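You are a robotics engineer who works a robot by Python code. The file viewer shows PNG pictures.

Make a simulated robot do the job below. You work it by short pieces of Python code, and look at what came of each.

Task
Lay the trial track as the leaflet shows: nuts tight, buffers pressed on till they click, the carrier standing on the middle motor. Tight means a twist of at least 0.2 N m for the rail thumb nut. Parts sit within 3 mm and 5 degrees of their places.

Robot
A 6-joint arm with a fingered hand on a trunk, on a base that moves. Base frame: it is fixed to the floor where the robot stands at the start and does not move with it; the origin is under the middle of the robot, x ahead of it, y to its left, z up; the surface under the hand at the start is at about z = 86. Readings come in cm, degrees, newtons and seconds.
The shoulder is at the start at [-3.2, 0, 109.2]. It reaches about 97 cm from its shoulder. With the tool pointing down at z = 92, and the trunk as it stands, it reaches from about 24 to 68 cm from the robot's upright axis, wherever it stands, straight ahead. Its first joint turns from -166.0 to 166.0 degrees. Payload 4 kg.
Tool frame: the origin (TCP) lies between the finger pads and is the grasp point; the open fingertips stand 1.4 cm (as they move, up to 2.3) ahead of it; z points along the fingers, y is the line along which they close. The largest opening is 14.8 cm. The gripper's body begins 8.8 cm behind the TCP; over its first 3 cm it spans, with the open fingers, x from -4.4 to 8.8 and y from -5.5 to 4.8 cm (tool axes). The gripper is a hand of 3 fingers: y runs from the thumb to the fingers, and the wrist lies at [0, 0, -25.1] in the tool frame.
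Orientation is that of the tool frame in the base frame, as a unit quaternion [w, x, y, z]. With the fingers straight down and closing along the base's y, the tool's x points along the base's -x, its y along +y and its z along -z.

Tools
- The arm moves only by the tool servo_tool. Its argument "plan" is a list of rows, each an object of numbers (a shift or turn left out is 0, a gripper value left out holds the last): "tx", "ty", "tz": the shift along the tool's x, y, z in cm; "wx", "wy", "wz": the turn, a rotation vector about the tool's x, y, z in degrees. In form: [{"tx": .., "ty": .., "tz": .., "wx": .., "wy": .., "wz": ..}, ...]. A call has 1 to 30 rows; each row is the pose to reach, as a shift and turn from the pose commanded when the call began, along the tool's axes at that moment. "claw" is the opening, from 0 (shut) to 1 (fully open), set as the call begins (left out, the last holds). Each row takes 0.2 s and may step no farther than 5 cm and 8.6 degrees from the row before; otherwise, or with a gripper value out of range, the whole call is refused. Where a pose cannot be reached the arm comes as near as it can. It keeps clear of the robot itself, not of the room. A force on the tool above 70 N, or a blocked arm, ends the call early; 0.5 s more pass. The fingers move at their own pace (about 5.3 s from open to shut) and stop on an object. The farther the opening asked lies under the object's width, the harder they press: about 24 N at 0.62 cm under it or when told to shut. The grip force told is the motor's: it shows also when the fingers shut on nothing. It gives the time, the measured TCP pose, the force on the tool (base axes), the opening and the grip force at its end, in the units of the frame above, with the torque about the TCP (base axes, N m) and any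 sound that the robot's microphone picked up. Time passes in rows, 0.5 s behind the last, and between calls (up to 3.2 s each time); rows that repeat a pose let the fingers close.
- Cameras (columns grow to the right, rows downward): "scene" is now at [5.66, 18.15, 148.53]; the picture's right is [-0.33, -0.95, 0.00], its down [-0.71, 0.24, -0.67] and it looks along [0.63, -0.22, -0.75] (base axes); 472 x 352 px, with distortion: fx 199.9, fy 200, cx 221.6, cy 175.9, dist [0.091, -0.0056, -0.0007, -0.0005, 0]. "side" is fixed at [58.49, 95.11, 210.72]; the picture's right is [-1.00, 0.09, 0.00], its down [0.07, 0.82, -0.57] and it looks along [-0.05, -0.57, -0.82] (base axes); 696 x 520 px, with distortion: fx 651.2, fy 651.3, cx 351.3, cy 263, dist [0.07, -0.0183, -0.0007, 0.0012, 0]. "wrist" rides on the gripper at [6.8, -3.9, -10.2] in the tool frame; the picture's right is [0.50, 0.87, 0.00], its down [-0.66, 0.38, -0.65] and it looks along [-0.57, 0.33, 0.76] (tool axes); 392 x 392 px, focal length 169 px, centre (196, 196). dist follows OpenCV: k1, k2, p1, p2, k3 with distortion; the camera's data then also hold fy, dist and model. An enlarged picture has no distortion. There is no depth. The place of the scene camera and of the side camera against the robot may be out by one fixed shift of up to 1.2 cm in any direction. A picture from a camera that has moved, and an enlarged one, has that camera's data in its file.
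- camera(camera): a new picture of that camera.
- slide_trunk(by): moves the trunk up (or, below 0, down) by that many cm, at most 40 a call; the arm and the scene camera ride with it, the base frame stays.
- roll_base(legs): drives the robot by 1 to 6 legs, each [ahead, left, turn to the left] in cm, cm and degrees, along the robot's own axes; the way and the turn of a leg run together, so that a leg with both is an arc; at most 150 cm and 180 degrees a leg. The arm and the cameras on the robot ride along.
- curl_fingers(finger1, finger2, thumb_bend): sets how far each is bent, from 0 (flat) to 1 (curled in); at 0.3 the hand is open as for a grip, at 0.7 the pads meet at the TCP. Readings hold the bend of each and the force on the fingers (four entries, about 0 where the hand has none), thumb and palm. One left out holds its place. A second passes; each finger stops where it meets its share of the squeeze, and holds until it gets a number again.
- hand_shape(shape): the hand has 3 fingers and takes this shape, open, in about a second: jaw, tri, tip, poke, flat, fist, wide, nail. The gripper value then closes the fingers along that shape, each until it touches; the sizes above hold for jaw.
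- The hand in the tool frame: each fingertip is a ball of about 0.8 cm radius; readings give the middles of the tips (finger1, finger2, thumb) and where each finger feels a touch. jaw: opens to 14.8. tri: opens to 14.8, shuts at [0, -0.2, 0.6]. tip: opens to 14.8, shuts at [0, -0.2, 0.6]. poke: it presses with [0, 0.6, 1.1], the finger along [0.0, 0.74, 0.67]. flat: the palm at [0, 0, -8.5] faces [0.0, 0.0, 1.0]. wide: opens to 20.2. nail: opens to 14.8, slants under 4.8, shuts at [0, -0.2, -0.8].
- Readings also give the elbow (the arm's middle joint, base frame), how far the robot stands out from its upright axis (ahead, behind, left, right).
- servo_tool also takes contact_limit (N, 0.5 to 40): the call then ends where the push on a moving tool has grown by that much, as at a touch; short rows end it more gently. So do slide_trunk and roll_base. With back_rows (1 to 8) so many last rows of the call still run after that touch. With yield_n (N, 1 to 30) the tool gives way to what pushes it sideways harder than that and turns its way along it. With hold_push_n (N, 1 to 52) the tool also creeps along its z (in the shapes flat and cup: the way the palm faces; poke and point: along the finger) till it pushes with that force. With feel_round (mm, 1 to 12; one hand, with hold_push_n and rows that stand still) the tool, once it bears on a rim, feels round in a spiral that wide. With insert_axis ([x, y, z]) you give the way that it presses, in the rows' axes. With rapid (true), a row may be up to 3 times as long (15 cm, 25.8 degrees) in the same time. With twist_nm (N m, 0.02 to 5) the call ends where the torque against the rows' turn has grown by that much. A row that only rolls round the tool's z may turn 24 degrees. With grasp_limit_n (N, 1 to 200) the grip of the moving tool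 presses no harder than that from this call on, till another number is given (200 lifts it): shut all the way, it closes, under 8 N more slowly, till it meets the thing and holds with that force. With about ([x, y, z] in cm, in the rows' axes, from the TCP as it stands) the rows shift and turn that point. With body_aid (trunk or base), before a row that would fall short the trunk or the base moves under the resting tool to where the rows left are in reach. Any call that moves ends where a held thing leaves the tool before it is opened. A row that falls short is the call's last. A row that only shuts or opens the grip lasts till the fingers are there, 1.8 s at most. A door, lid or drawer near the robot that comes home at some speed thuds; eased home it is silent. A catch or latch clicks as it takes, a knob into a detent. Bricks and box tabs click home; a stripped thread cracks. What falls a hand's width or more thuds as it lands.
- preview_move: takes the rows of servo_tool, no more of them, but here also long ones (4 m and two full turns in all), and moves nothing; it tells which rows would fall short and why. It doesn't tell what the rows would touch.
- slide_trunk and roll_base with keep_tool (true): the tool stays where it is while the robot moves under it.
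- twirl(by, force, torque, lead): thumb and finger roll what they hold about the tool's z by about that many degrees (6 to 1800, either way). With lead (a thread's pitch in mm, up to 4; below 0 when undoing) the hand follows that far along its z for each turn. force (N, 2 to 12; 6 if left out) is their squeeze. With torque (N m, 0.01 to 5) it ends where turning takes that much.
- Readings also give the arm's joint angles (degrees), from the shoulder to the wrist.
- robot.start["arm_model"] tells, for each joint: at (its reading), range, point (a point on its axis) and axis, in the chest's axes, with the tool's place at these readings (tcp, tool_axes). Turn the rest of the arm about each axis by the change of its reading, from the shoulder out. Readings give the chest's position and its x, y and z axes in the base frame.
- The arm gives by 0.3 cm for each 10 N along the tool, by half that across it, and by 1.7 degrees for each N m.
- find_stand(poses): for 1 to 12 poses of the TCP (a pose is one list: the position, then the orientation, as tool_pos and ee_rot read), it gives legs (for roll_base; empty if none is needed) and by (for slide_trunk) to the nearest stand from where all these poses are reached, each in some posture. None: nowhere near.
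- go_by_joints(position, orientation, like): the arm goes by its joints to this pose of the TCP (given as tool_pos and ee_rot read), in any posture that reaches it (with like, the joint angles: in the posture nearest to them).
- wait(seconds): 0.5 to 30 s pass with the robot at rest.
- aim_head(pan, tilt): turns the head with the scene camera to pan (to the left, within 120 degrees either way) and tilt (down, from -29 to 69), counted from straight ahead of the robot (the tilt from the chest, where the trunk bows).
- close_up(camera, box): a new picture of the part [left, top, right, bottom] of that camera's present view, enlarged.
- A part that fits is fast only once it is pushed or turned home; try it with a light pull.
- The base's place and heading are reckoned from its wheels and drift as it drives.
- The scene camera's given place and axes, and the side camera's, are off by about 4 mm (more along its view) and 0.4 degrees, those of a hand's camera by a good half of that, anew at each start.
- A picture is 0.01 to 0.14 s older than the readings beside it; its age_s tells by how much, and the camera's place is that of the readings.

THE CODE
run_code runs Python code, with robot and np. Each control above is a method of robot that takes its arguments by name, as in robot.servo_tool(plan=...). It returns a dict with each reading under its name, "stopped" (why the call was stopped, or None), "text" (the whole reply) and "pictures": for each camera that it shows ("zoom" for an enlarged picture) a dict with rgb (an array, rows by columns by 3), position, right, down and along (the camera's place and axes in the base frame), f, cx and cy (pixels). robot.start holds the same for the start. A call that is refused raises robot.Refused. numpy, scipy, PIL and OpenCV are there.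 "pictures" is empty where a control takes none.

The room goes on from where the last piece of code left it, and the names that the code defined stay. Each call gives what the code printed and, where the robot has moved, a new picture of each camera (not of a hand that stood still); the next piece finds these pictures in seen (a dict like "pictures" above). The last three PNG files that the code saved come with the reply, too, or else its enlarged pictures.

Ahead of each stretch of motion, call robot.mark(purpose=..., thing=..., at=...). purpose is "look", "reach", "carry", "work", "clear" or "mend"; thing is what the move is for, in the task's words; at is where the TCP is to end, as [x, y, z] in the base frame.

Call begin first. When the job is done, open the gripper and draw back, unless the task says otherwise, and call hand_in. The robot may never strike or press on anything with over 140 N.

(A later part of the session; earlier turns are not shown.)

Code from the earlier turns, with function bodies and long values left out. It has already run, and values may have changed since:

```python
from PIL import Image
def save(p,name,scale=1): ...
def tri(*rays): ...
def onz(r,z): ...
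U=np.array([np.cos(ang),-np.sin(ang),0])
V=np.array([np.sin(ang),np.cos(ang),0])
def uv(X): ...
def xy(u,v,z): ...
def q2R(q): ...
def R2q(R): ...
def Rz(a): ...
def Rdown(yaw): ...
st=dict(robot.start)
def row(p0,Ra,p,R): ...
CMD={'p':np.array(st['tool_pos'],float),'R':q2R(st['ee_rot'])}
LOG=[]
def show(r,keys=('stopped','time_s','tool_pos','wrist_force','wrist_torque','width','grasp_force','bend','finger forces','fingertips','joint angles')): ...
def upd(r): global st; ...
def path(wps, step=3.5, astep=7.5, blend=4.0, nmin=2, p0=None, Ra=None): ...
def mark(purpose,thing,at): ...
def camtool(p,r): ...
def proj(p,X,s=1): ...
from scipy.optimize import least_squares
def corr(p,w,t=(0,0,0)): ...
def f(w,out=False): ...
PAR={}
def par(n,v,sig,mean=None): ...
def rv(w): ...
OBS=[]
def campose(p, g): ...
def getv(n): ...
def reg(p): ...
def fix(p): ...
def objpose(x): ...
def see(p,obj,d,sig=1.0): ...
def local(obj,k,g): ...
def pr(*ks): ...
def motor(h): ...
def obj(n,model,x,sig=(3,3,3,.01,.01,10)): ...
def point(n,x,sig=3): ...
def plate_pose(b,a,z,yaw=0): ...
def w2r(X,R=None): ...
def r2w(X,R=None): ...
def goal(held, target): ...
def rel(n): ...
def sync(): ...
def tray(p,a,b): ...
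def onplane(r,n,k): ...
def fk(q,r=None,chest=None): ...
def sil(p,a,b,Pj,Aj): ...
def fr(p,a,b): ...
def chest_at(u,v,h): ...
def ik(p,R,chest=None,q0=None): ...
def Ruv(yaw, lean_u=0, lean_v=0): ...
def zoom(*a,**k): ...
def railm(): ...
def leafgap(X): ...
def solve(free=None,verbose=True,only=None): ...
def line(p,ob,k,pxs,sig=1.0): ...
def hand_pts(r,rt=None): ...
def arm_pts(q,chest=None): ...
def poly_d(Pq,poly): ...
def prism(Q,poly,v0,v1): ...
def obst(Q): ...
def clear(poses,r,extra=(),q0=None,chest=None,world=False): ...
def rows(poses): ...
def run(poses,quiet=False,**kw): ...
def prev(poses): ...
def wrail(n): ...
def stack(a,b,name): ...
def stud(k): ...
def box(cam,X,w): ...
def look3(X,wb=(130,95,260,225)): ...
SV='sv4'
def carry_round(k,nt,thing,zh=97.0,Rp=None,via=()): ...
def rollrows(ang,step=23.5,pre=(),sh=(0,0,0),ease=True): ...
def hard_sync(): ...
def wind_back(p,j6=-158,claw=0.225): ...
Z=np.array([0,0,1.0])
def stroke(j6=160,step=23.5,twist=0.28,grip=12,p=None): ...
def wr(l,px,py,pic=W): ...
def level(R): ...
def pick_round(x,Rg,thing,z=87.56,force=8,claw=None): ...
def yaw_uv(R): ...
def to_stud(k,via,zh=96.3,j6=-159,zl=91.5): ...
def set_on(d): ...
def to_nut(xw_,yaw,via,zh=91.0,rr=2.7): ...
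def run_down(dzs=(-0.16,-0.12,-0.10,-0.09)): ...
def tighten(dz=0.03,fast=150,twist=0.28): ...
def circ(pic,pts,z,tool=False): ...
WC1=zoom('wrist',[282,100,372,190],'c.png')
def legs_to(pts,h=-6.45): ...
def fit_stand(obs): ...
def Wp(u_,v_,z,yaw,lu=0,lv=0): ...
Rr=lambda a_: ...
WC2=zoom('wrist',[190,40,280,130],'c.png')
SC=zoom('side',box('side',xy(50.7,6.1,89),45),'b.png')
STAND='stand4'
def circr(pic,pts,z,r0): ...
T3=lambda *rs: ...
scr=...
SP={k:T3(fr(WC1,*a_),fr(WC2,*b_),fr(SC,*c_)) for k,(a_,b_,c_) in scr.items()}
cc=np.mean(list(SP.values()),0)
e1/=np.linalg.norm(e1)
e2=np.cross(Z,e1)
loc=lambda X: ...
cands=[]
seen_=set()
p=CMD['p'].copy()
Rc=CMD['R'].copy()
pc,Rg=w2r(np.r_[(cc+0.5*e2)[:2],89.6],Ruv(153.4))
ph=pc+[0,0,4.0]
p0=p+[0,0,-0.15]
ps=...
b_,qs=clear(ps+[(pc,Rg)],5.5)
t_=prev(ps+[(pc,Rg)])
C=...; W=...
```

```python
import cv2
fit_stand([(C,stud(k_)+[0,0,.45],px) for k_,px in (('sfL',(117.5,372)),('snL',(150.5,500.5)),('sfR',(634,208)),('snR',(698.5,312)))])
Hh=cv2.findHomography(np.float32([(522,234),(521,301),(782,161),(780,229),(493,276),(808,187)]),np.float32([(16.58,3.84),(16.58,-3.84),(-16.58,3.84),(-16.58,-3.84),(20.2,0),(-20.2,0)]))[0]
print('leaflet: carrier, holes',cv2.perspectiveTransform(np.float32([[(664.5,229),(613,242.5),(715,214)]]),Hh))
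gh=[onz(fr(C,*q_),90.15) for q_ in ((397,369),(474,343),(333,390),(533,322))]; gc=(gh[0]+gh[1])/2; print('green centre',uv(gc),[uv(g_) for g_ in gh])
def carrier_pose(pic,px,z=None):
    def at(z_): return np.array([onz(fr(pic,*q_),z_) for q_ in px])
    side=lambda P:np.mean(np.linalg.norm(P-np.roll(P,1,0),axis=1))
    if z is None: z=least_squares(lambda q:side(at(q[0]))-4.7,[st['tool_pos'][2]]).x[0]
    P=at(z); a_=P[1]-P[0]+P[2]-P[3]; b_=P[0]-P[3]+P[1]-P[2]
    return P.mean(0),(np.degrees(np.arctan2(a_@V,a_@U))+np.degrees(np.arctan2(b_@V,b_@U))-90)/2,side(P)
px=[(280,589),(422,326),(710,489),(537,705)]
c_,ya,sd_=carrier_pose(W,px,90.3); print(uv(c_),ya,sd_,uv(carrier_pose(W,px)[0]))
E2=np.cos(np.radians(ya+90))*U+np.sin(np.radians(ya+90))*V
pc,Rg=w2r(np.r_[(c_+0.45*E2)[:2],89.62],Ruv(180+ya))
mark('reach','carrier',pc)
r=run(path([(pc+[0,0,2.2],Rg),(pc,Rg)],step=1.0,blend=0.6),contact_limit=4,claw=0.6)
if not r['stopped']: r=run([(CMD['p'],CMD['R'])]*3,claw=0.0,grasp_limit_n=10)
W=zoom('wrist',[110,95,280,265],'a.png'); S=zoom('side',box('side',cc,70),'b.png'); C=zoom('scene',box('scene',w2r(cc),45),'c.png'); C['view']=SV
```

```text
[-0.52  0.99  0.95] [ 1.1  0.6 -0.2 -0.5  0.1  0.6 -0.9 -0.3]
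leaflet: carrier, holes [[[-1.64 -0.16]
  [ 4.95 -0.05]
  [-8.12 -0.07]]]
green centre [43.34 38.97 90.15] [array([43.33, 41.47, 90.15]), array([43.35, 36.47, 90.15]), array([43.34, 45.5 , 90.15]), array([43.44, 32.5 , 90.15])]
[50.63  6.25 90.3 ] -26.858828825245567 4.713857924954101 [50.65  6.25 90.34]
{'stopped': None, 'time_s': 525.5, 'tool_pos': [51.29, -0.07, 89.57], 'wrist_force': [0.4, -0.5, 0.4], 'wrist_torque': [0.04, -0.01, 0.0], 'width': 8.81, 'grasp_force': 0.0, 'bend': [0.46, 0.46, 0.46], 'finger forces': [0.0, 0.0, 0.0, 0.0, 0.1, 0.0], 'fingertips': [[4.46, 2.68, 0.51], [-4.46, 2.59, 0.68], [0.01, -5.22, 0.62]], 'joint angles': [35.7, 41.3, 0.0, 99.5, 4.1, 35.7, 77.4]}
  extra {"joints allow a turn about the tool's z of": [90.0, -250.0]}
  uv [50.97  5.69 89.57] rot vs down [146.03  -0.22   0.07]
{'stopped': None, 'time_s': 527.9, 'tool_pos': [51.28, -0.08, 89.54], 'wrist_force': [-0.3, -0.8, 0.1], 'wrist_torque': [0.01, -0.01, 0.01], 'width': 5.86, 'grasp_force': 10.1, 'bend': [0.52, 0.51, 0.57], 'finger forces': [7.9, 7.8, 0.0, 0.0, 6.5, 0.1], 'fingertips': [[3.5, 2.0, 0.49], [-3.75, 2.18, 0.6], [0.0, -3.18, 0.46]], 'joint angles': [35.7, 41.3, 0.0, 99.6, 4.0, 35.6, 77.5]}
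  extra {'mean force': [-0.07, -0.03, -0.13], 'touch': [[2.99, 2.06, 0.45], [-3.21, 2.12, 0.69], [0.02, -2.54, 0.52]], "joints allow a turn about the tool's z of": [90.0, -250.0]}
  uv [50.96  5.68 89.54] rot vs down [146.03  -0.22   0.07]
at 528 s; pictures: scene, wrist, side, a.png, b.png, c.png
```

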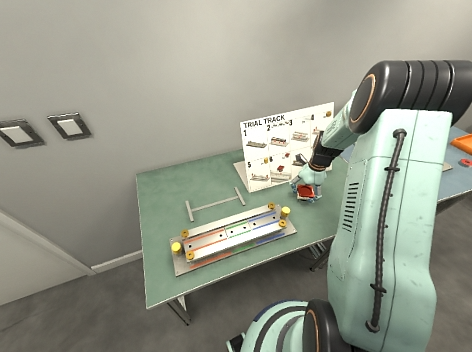

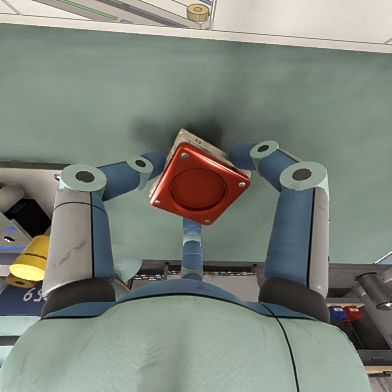

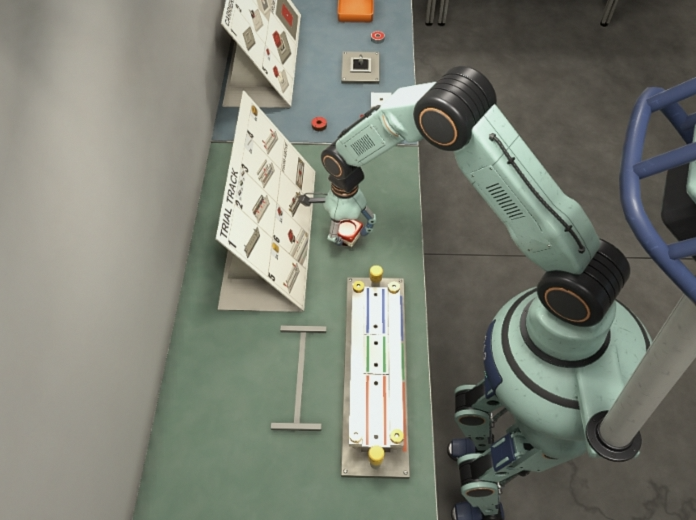

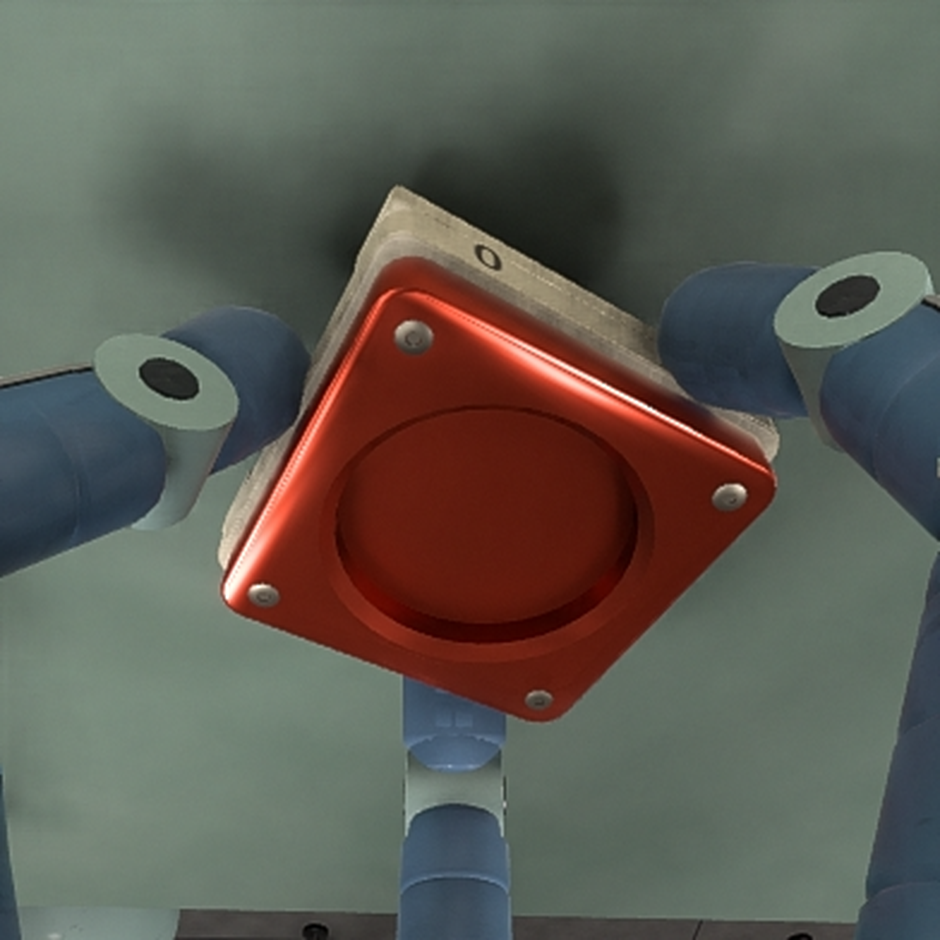

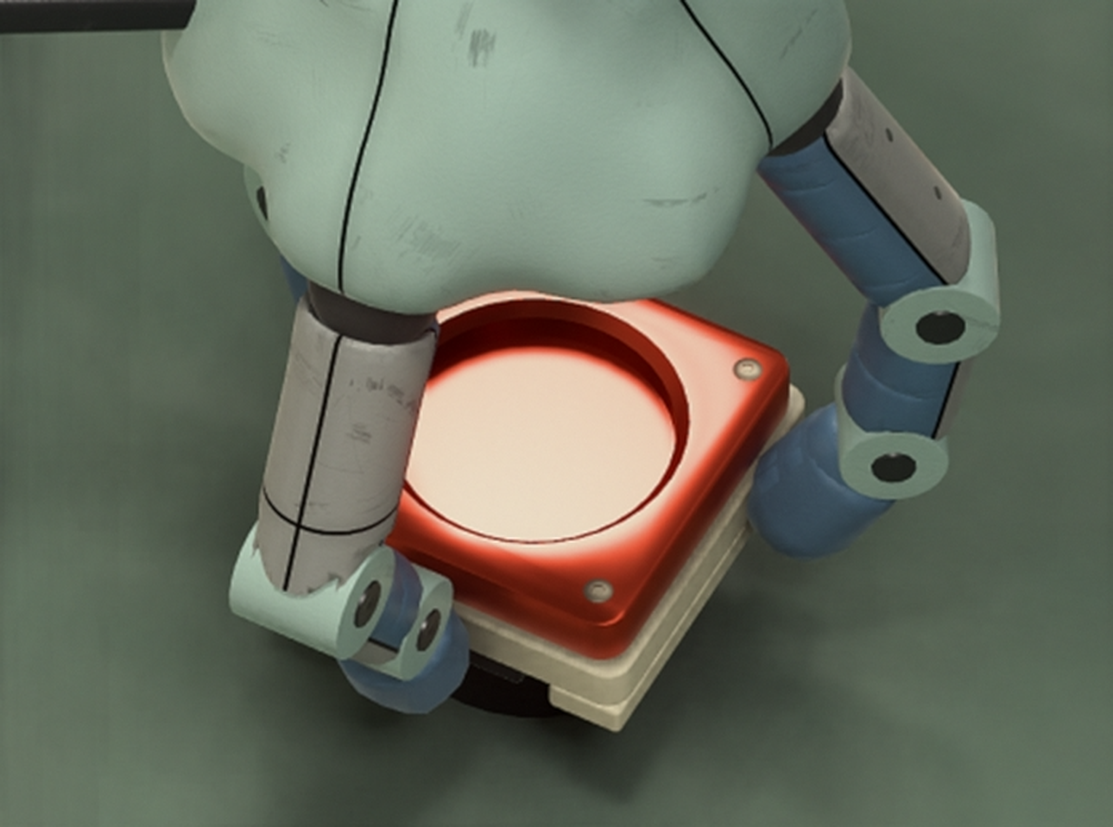

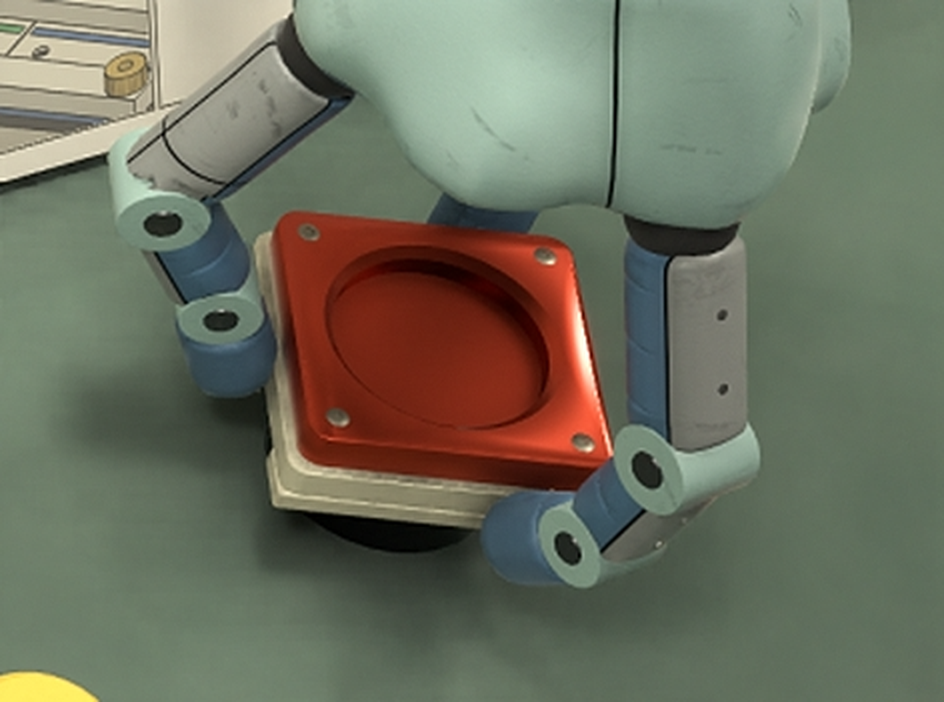

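```python
c_,ya,sd_=carrier_pose(W,[(263,595),(413,338),(731,497),(540,700)],90.3); print(uv(c_),ya,sd_)
sync(); Rc=CMD['R'].copy(); p=CMD['p'].copy(); ct=Rc.T@(w2r(c_)-p); print('in tool',ct)
G=plate_pose(0,-1.5,3.0)[0]; print(uv(G))
Rp=Rz(0.15-ya)@Rc; ph=w2r(G)-Rp@ct; ph[2]=97.2
ps=path([(np.r_[p[:2],99.5],Rc),(np.r_[(ph-4*V+0.8*U)[:2],99.3],Rp),(ph,Rp)],step=2.8,astep=6,blend=3.5)
t_=prev(ps+[(np.r_[ph[:2],93.4],Rp)]); print(t_,len(ps),clear(ps,4.3)[0])
if t_.startswith('every'):
    mark('carry','carrier',np.r_[ph[:2],93.72]); r=run(ps); sync()
    W=zoom('wrist',[90,60,300,270],'a.png'); S=zoom('side',box('side',G+[0,0,3],80),'b.png'); C=zoom('scene',box('scene',w2r(G+[0,0,3]),55),'c.png'); C['view']=SV
```

```text
[50.6   6.21 90.3 ] -26.515333450075996 4.694721598707515
in tool [-0.04  0.6  -0.76]
[43.46 39.01 90.12]
every row is in reach 18 {'leaf': (5.16, 'cam', 0), 'prop': (5.56, 'cam', 0), 'foot': (6.33, 'finger', 0), 'wall': (27.85, 'cam', 0), 'leaf2': (42.53, 'knuckle', 0)}
{'stopped': None, 'time_s': 531.8, 'tool_pos': [48.18, 33.36, 97.47], 'wrist_force': [0.1, -0.7, -2.2], 'wrist_torque': [0.0, 0.02, -0.02], 'width': 5.84, 'grasp_force': 9.5, 'bend': [0.52, 0.51, 0.57], 'finger forces': [9.6, 9.5, 0.1, 0.1, 4.8, 0.1], 'fingertips': [[3.68, 2.11, 0.65], [-3.72, 2.17, 0.6], [-0.04, -3.1, 0.51]], 'joint angles': [-3.5, 13.6, 0.0, 133.6, -0.1, 28.5, 93.5]}
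  extra {'touch': [[3.14, 2.13, 0.58], [-3.08, 2.21, 0.63], [-0.01, -2.44, 0.52]], "joints allow a turn about the tool's z of": [80.0, -260.0]}
  uv [44.13 38.56 97.47] rot vs down [172.32   0.11  -0.12]
at 532 s; pictures: scene, wrist, side, a.png, b.png, c.png
```

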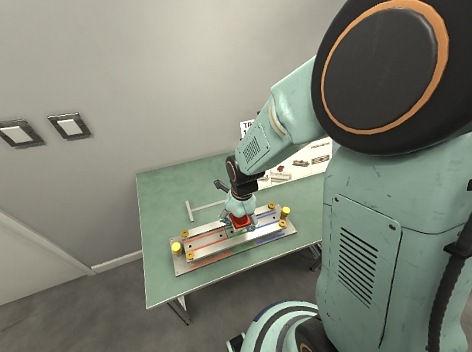

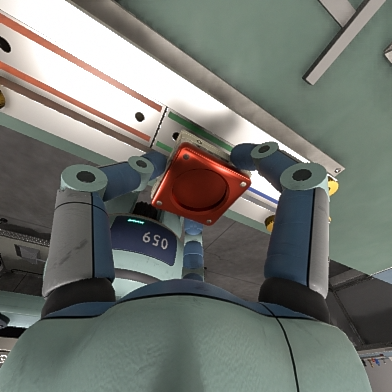

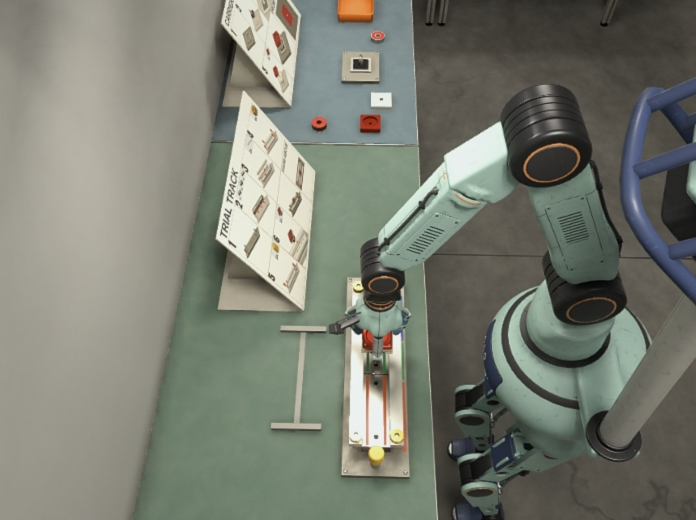

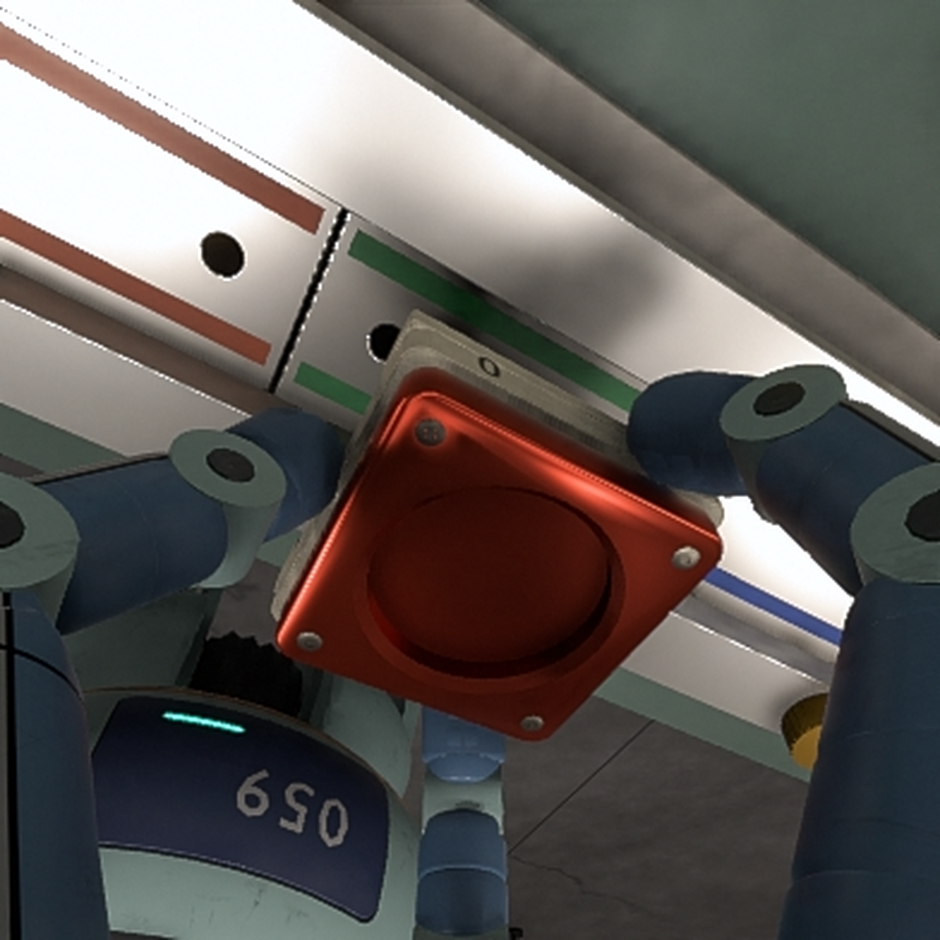

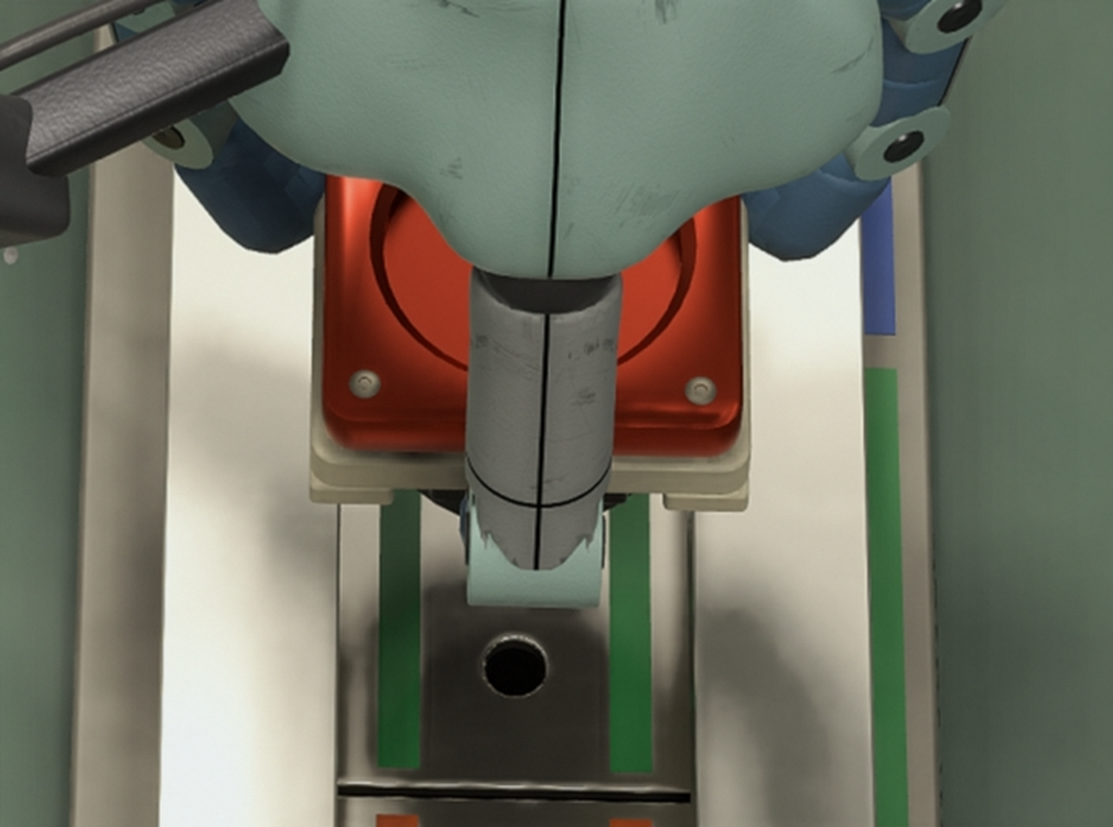

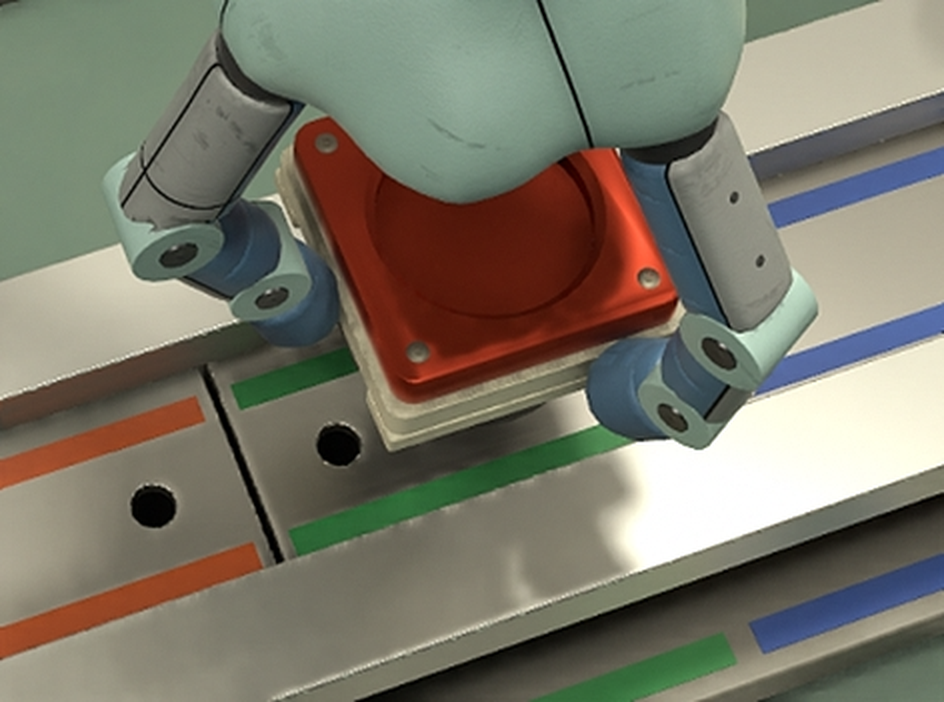

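```python
zc=st['tool_pos'][2]+0.76; ZM=90.17
px=[(309,641),(430,431),(686,559),(533,724)]
c_,ya,sd_=carrier_pose(W,px,zc); print(uv(c_),ya,sd_,uv(carrier_pose(W,px)[0]))
g1=onz(fr(W,222.5,254),ZM)-6.5*V; g2=onz(fr(W,388,342),ZM)-2.5*V; print('wrist',uv(g1-c_),uv(g2-c_))
a_=onz(fr(W,0,59),ZM)-onz(fr(W,315,235),ZM); print('track yaw',np.degrees(np.arctan2(a_@V,a_@U))-90)
cs=(onz(fr(S,364,382),zc)+onz(fr(S,701,390),zc))/2-2.35*V; print('side',uv(onz(fr(S,515,666),ZM)-2.5*V-cs))
cq=(onz(fr(C,326,142),zc)+onz(fr(C,649,278),zc))/2; print('scene',uv(onz(fr(C,338,443),ZM)-2.5*V-cq),uv(onz(fr(C,153,506),ZM)-6.5*V-cq))
print('z by side+scene',uv(T3(fr(S,364,382),fr(C,326,142))),uv(T3(fr(S,701,390),fr(C,418,351))),zc)
print('rail inner edges',uv(onz(fr(S,337,666),91.6)),uv(onz(fr(S,696,666),91.6)),'hole',uv(onz(fr(S,515,666),ZM)))
```

```text
[43.51 38.8  98.23] 0.3455351642556579 4.687736663147465 [43.49 38.79 98.2 ]
wrist [ 0.    0.22 -8.06] [ 0.02  0.17 -8.06]
track yaw 0.3978771053809709
side [-0.02  0.21 -8.06]
scene [ 0.04  0.2  -8.06] [ 0.01  0.26 -8.06]
z by side+scene [45.77 41.1  98.2 ] [41.06 41.09 98.2 ] 98.23
rail inner edges [46.03 42.23 91.6 ] [40.81 42.1  91.6 ] hole [43.4  41.46 90.17]
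at 532 s; pictures: none, as the robot has not moved
```

```python
p=CMD['p']+0.2*V; Rc=CMD['R']
ps=path([(np.r_[p[:2],96.0],Rc),(np.r_[p[:2],94.2],Rc)],step=0.9,blend=0.5)[:-1]+[(np.r_[p[:2],z],Rc) for z in np.arange(94.15,93.35,-0.1)]
r=run(ps,contact_limit=3)
W=zoom('wrist',[90,60,300,270],'a.png'); S=zoom('side',box('side',G+[0,0,3],80),'b.png'); C=zoom('scene',box('scene',w2r(G+[0,0,3]),55),'c.png'); C['view']=SV
```

```text
{'stopped': "stopped in row 11: the force on the tool changed by as much as was asked; the commanded pose now lies on the row's line, as far along as the tool got", 'time_s': 534.8, 'tool_pos': [48.31, 33.61, 93.8], 'wrist_force': [-0.2, -0.4, -2.1], 'wrist_torque': [0.01, -0.01, 0.0], 'width': 5.74, 'grasp_force': 10.1, 'bend': [0.52, 0.51, 0.58], 'finger forces': [10.2, 10.1, 0.2, 0.0, 3.7, 0.0], 'fingertips': [[3.55, 2.2, 0.56], [-3.72, 2.17, 0.6], [0.02, -3.08, 0.61]], 'joint angles': [-3.8, 19.2, 0.0, 134.3, -0.1, 22.2, 93.7]}
  extra {'touch': [[3.0, 2.23, 0.57], [-3.21, 2.2, 0.65], [-0.05, -2.39, 0.59]], "joints allow a turn about the tool's z of": [80.0, -260.0], 'stopped in row 11': "the force on the tool changed by as much as was asked; the commanded pose now lies on the row's line, as far along as the tool got"}
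  uv [44.23 38.82 93.8 ] rot vs down [172.43   0.22  -0.13]
at 535 s; pictures: scene, wrist, side, a.png, b.png, c.png
```

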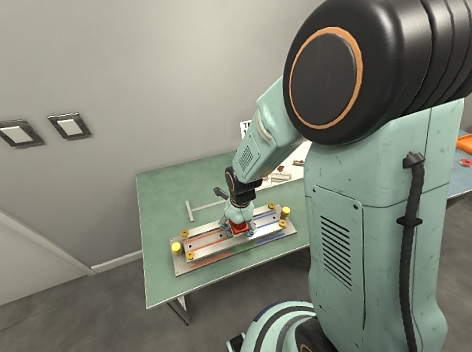

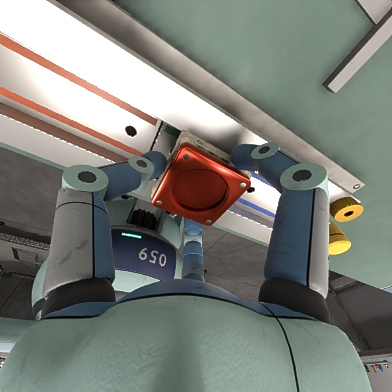

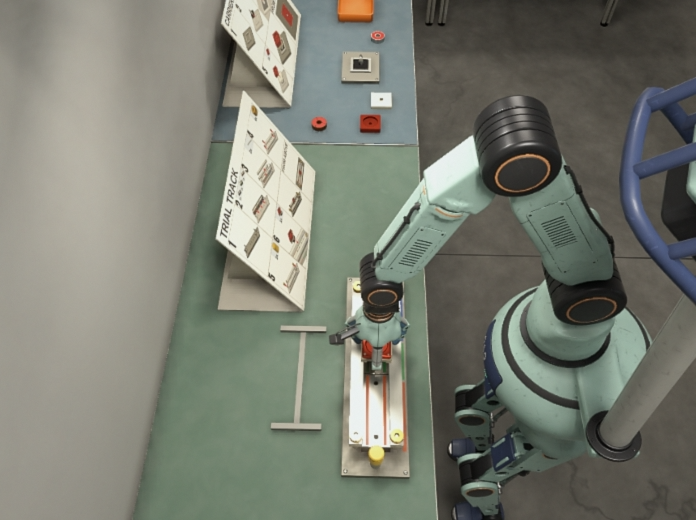

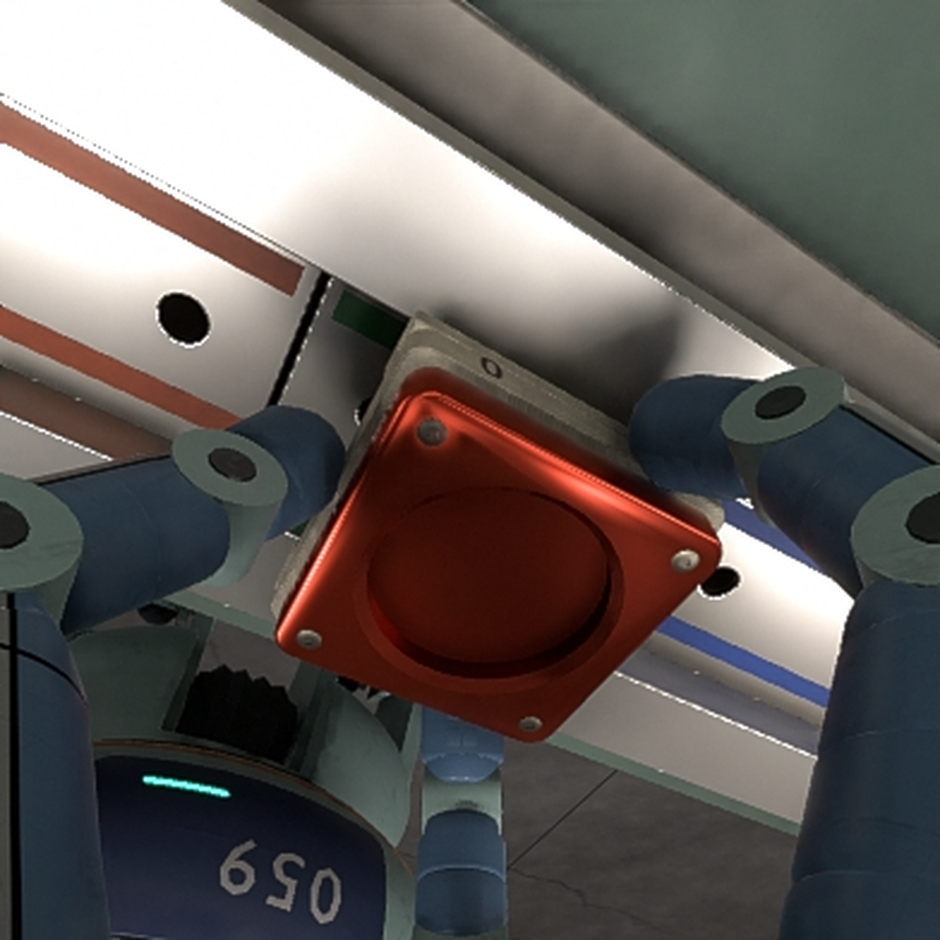

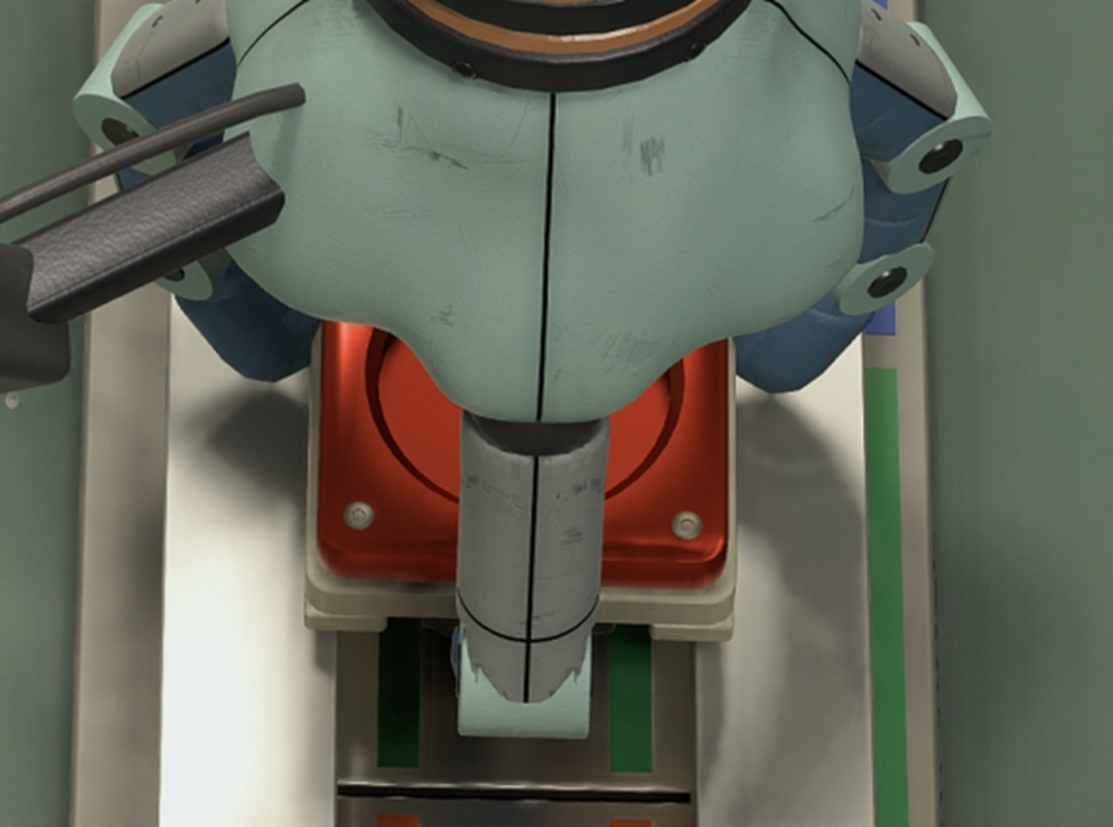

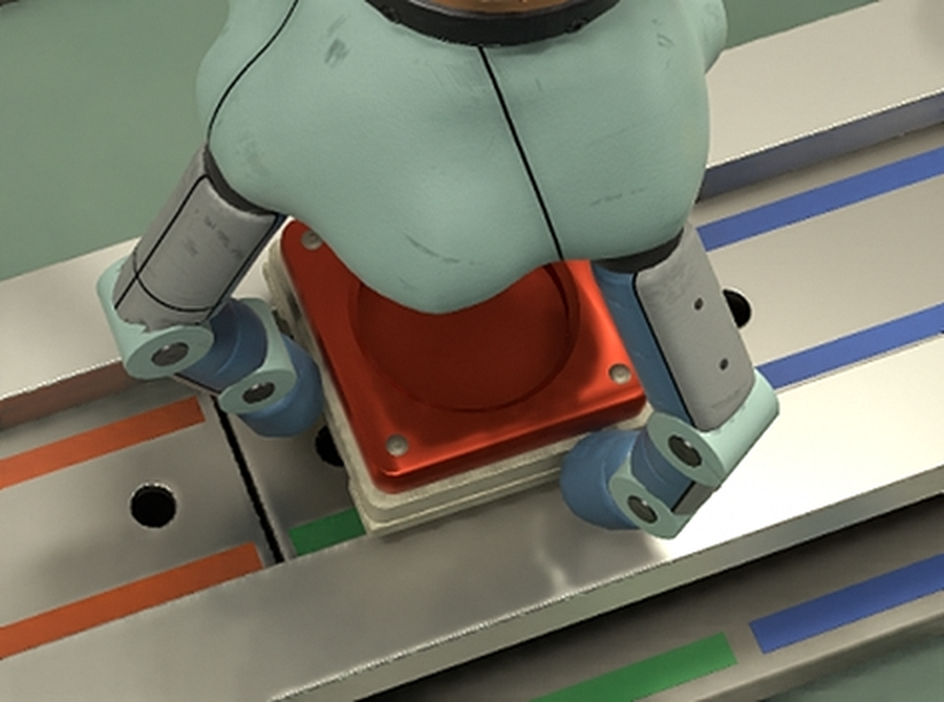

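```python
A_=T3(fr(S,359,514),fr(C,311,238)); B_=T3(fr(S,687,523),fr(C,396,444)); print(uv(A_),uv(B_))
zc=(A_[2]+B_[2])/2
px=[(308,638),(432,431),(685,562),(530,725)]
c_,ya,sd_=carrier_pose(W,px); print('wrist',uv(c_),ya,uv(onz(fr(W,183.5,318),ZM)-6.5*V-c_),uv(onz(fr(W,718,581),ZM)+6.5*V-c_))
cs=(onz(fr(S,359,514),zc)+onz(fr(S,687,523),zc))/2-2.35*V; print('side',uv(G-cs))
cq=(onz(fr(C,311,238),zc)+onz(fr(C,620,373),zc))/2; print('scene',uv(onz(fr(C,153,506),ZM)-6.5*V-cq))
print('motor top by side+scene',uv(T3(fr(S,378,767),fr(C,232,386))),uv(T3(fr(S,651,772),fr(C,297,556))))
```

```text
[45.78 41.3  94.59] [41.07 41.33 94.59]
wrist [43.57 39.05 94.51] -0.45508943490476383 [ 0.03  0.05 -4.34] [ 0.16  0.13 -4.34]
side [ 0.03  0.05 -4.47]
scene [ 0.    0.06 -4.42]
motor top by side+scene [45.39 43.09 90.08] [41.4  43.14 90.2 ]
at 535 s; pictures: none, as the robot has not moved
```

```python
p=CMD['p'].copy(); Rc=CMD['R']
r=run([(p+[0,0.03,-0.13],Rc)])
if r['wrist_force'][2]>-0.8:
    p=CMD['p'].copy(); pe=w2r(xy(41,27,108))
    mark('clear','carrier',pe)
    ps=[(p,Rc)]+path([(p+[0,0,6],Rc),(pe,Rc)],step=2.6,blend=2.5)
    t_=prev(ps); print(t_)
    r=run(ps,claw=0.64); sync()
S=zoom('side',[320,255,440,490],'a.png'); S2=zoom('side',box('side',G+[0,0,3],80),'b.png'); C=zoom('scene',box('scene',w2r(G+[0,0,3]),55),'c.png'); C['view']=SV
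```

```text
{'stopped': None, 'time_s': 535.5, 'tool_pos': [48.29, 33.69, 93.71], 'wrist_force': [0.6, 0.7, 3.2], 'wrist_torque': [-0.08, 0.01, 0.03], 'width': 5.74, 'grasp_force': 10.1, 'bend': [0.52, 0.51, 0.58], 'finger forces': [10.6, 10.6, 0.0, 0.0, 4.0, 0.0], 'fingertips': [[3.53, 2.26, 0.43], [-3.72, 2.17, 0.6], [0.02, -3.08, 0.61]], 'joint angles': [-3.9, 19.3, 0.0, 134.3, -0.3, 22.0, 94.0]}
  extra {'touch': [[3.09, 2.2, 0.47], [-3.25, 2.22, 0.65], [-0.05, -2.5, 0.65]], "joints allow a turn about the tool's z of": [80.0, -260.0]}
  uv [44.2  38.9  93.71] rot vs down [172.32   0.1   -0.24]
every row is in reach
{'stopped': None, 'time_s': 539.5, 'tool_pos': [44.01, 21.17, 107.93], 'wrist_force': [0.0, -0.5, -0.2], 'wrist_torque': [0.01, -0.03, 0.02], 'width': 9.67, 'grasp_force': 0.0, 'bend': [0.44, 0.44, 0.44], 'finger forces': [0.1, 0.0, 0.1, 0.0, 0.0, 0.0], 'fingertips': [[4.79, 2.89, 0.63], [-4.87, 2.83, 0.67], [-0.01, -5.49, 0.54]], 'joint angles': [18.8, -0.4, 0.0, 129.4, 2.3, 47.1, 69.6]}
  extra {"joints allow a turn about the tool's z of": [100.0, -240.0]}
  uv [ 41.35  25.98 107.93] rot vs down [172.55   0.34  -0.02]
at 540 s; pictures: scene, wrist, side, a.png, b.png, c.png
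```

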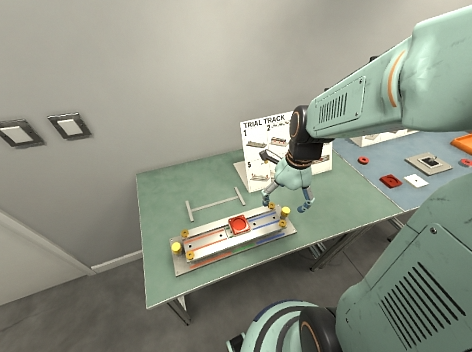

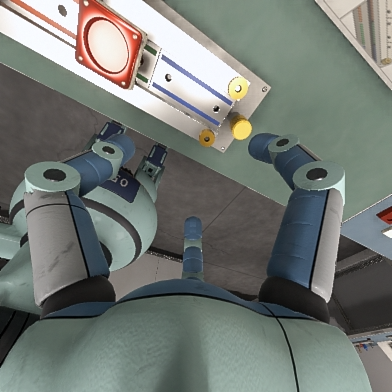

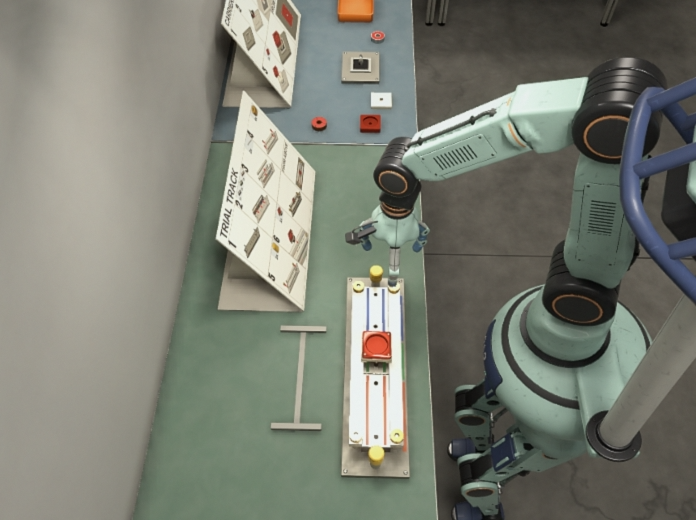

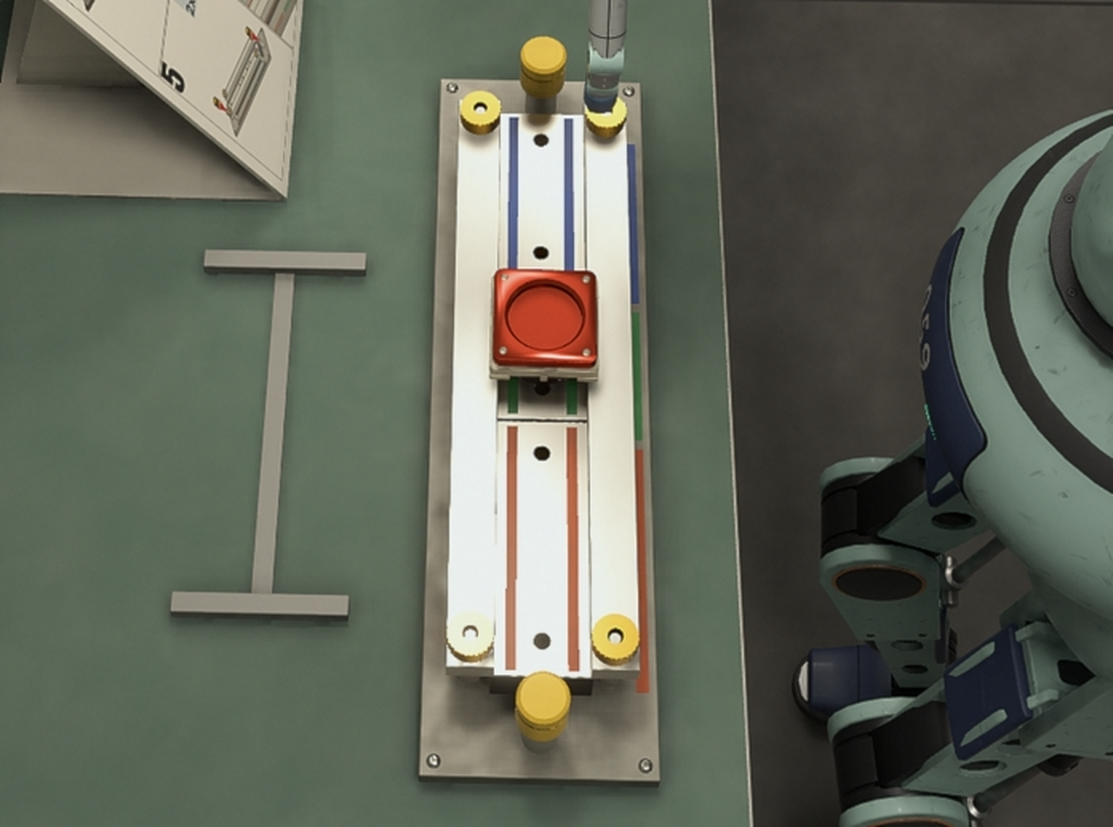

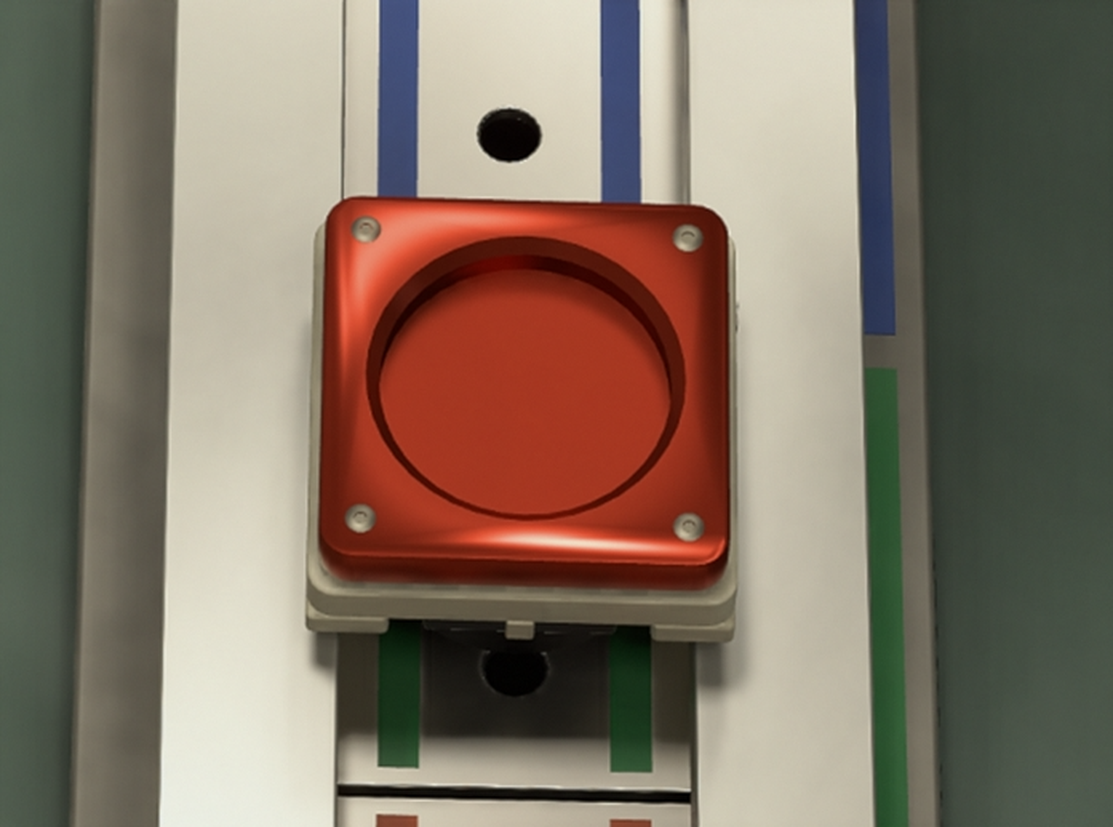

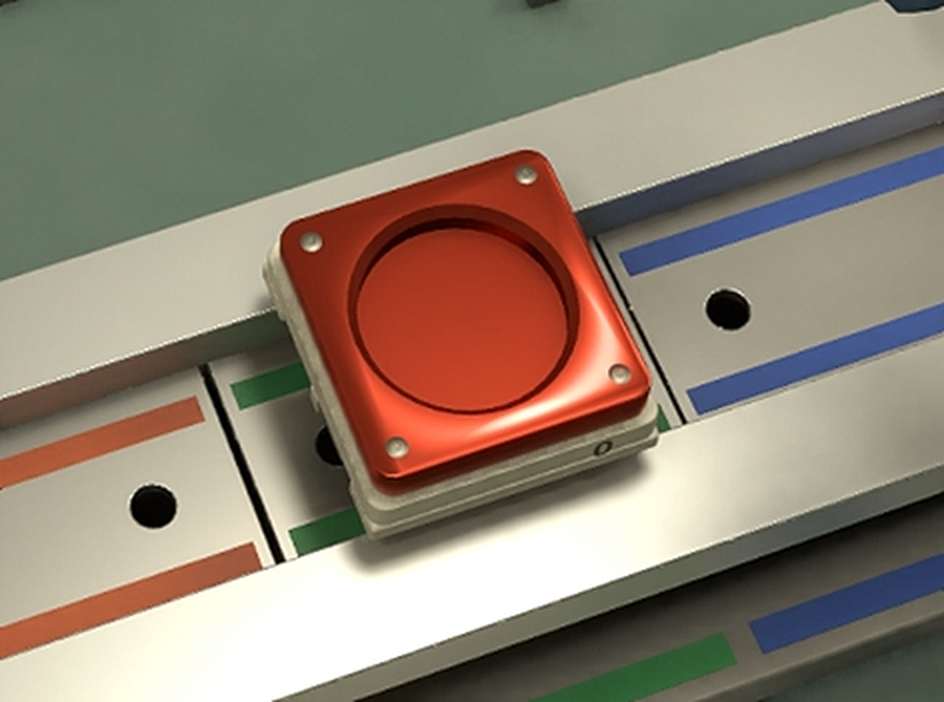

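```python
P4=np.array([T3(fr(S2,*a_),fr(C,*b_)) for a_,b_ in (((688,525),(396,447)),((360,517),(310,241)),((366,227),(526,175)),((688,236),(620,374)))])
print([uv(q_) for q_ in P4],'offset',uv(P4.mean(0)-G))
print(carrier_pose(S2,[(688,525),(360,517),(366,227),(688,236)],P4[:,2].mean())[1],carrier_pose(C,[(396,447),(310,241),(526,175),(620,374)],P4[:,2].mean())[1])
CF=zoom('scene',[165,190,305,290],'a.png'); CF['view']=SV
WF=zoom('wrist',[180,65,280,165],'b.png')
im0=np.asarray(robot.start['pictures']['side']['rgb'],np.uint8); im1=np.asarray(robot.camera(camera='side')['pictures']['side']['rgb'],np.uint8)
Image.fromarray(np.hstack([im0[:,120:460],im1[:,120:460]])).resize((1224,936),Image.LANCZOS).save('c.png')
```

```text
[array([41.05, 41.32, 94.5 ]), array([45.76, 41.32, 94.52]), array([45.73, 36.58, 94.47]), array([41.02, 36.61, 94.48])] offset [-0.07 -0.06  4.37]
-0.28511821756982414 -0.39980745776393434
at 540 s; pictures: a.png, b.png, c.png
```

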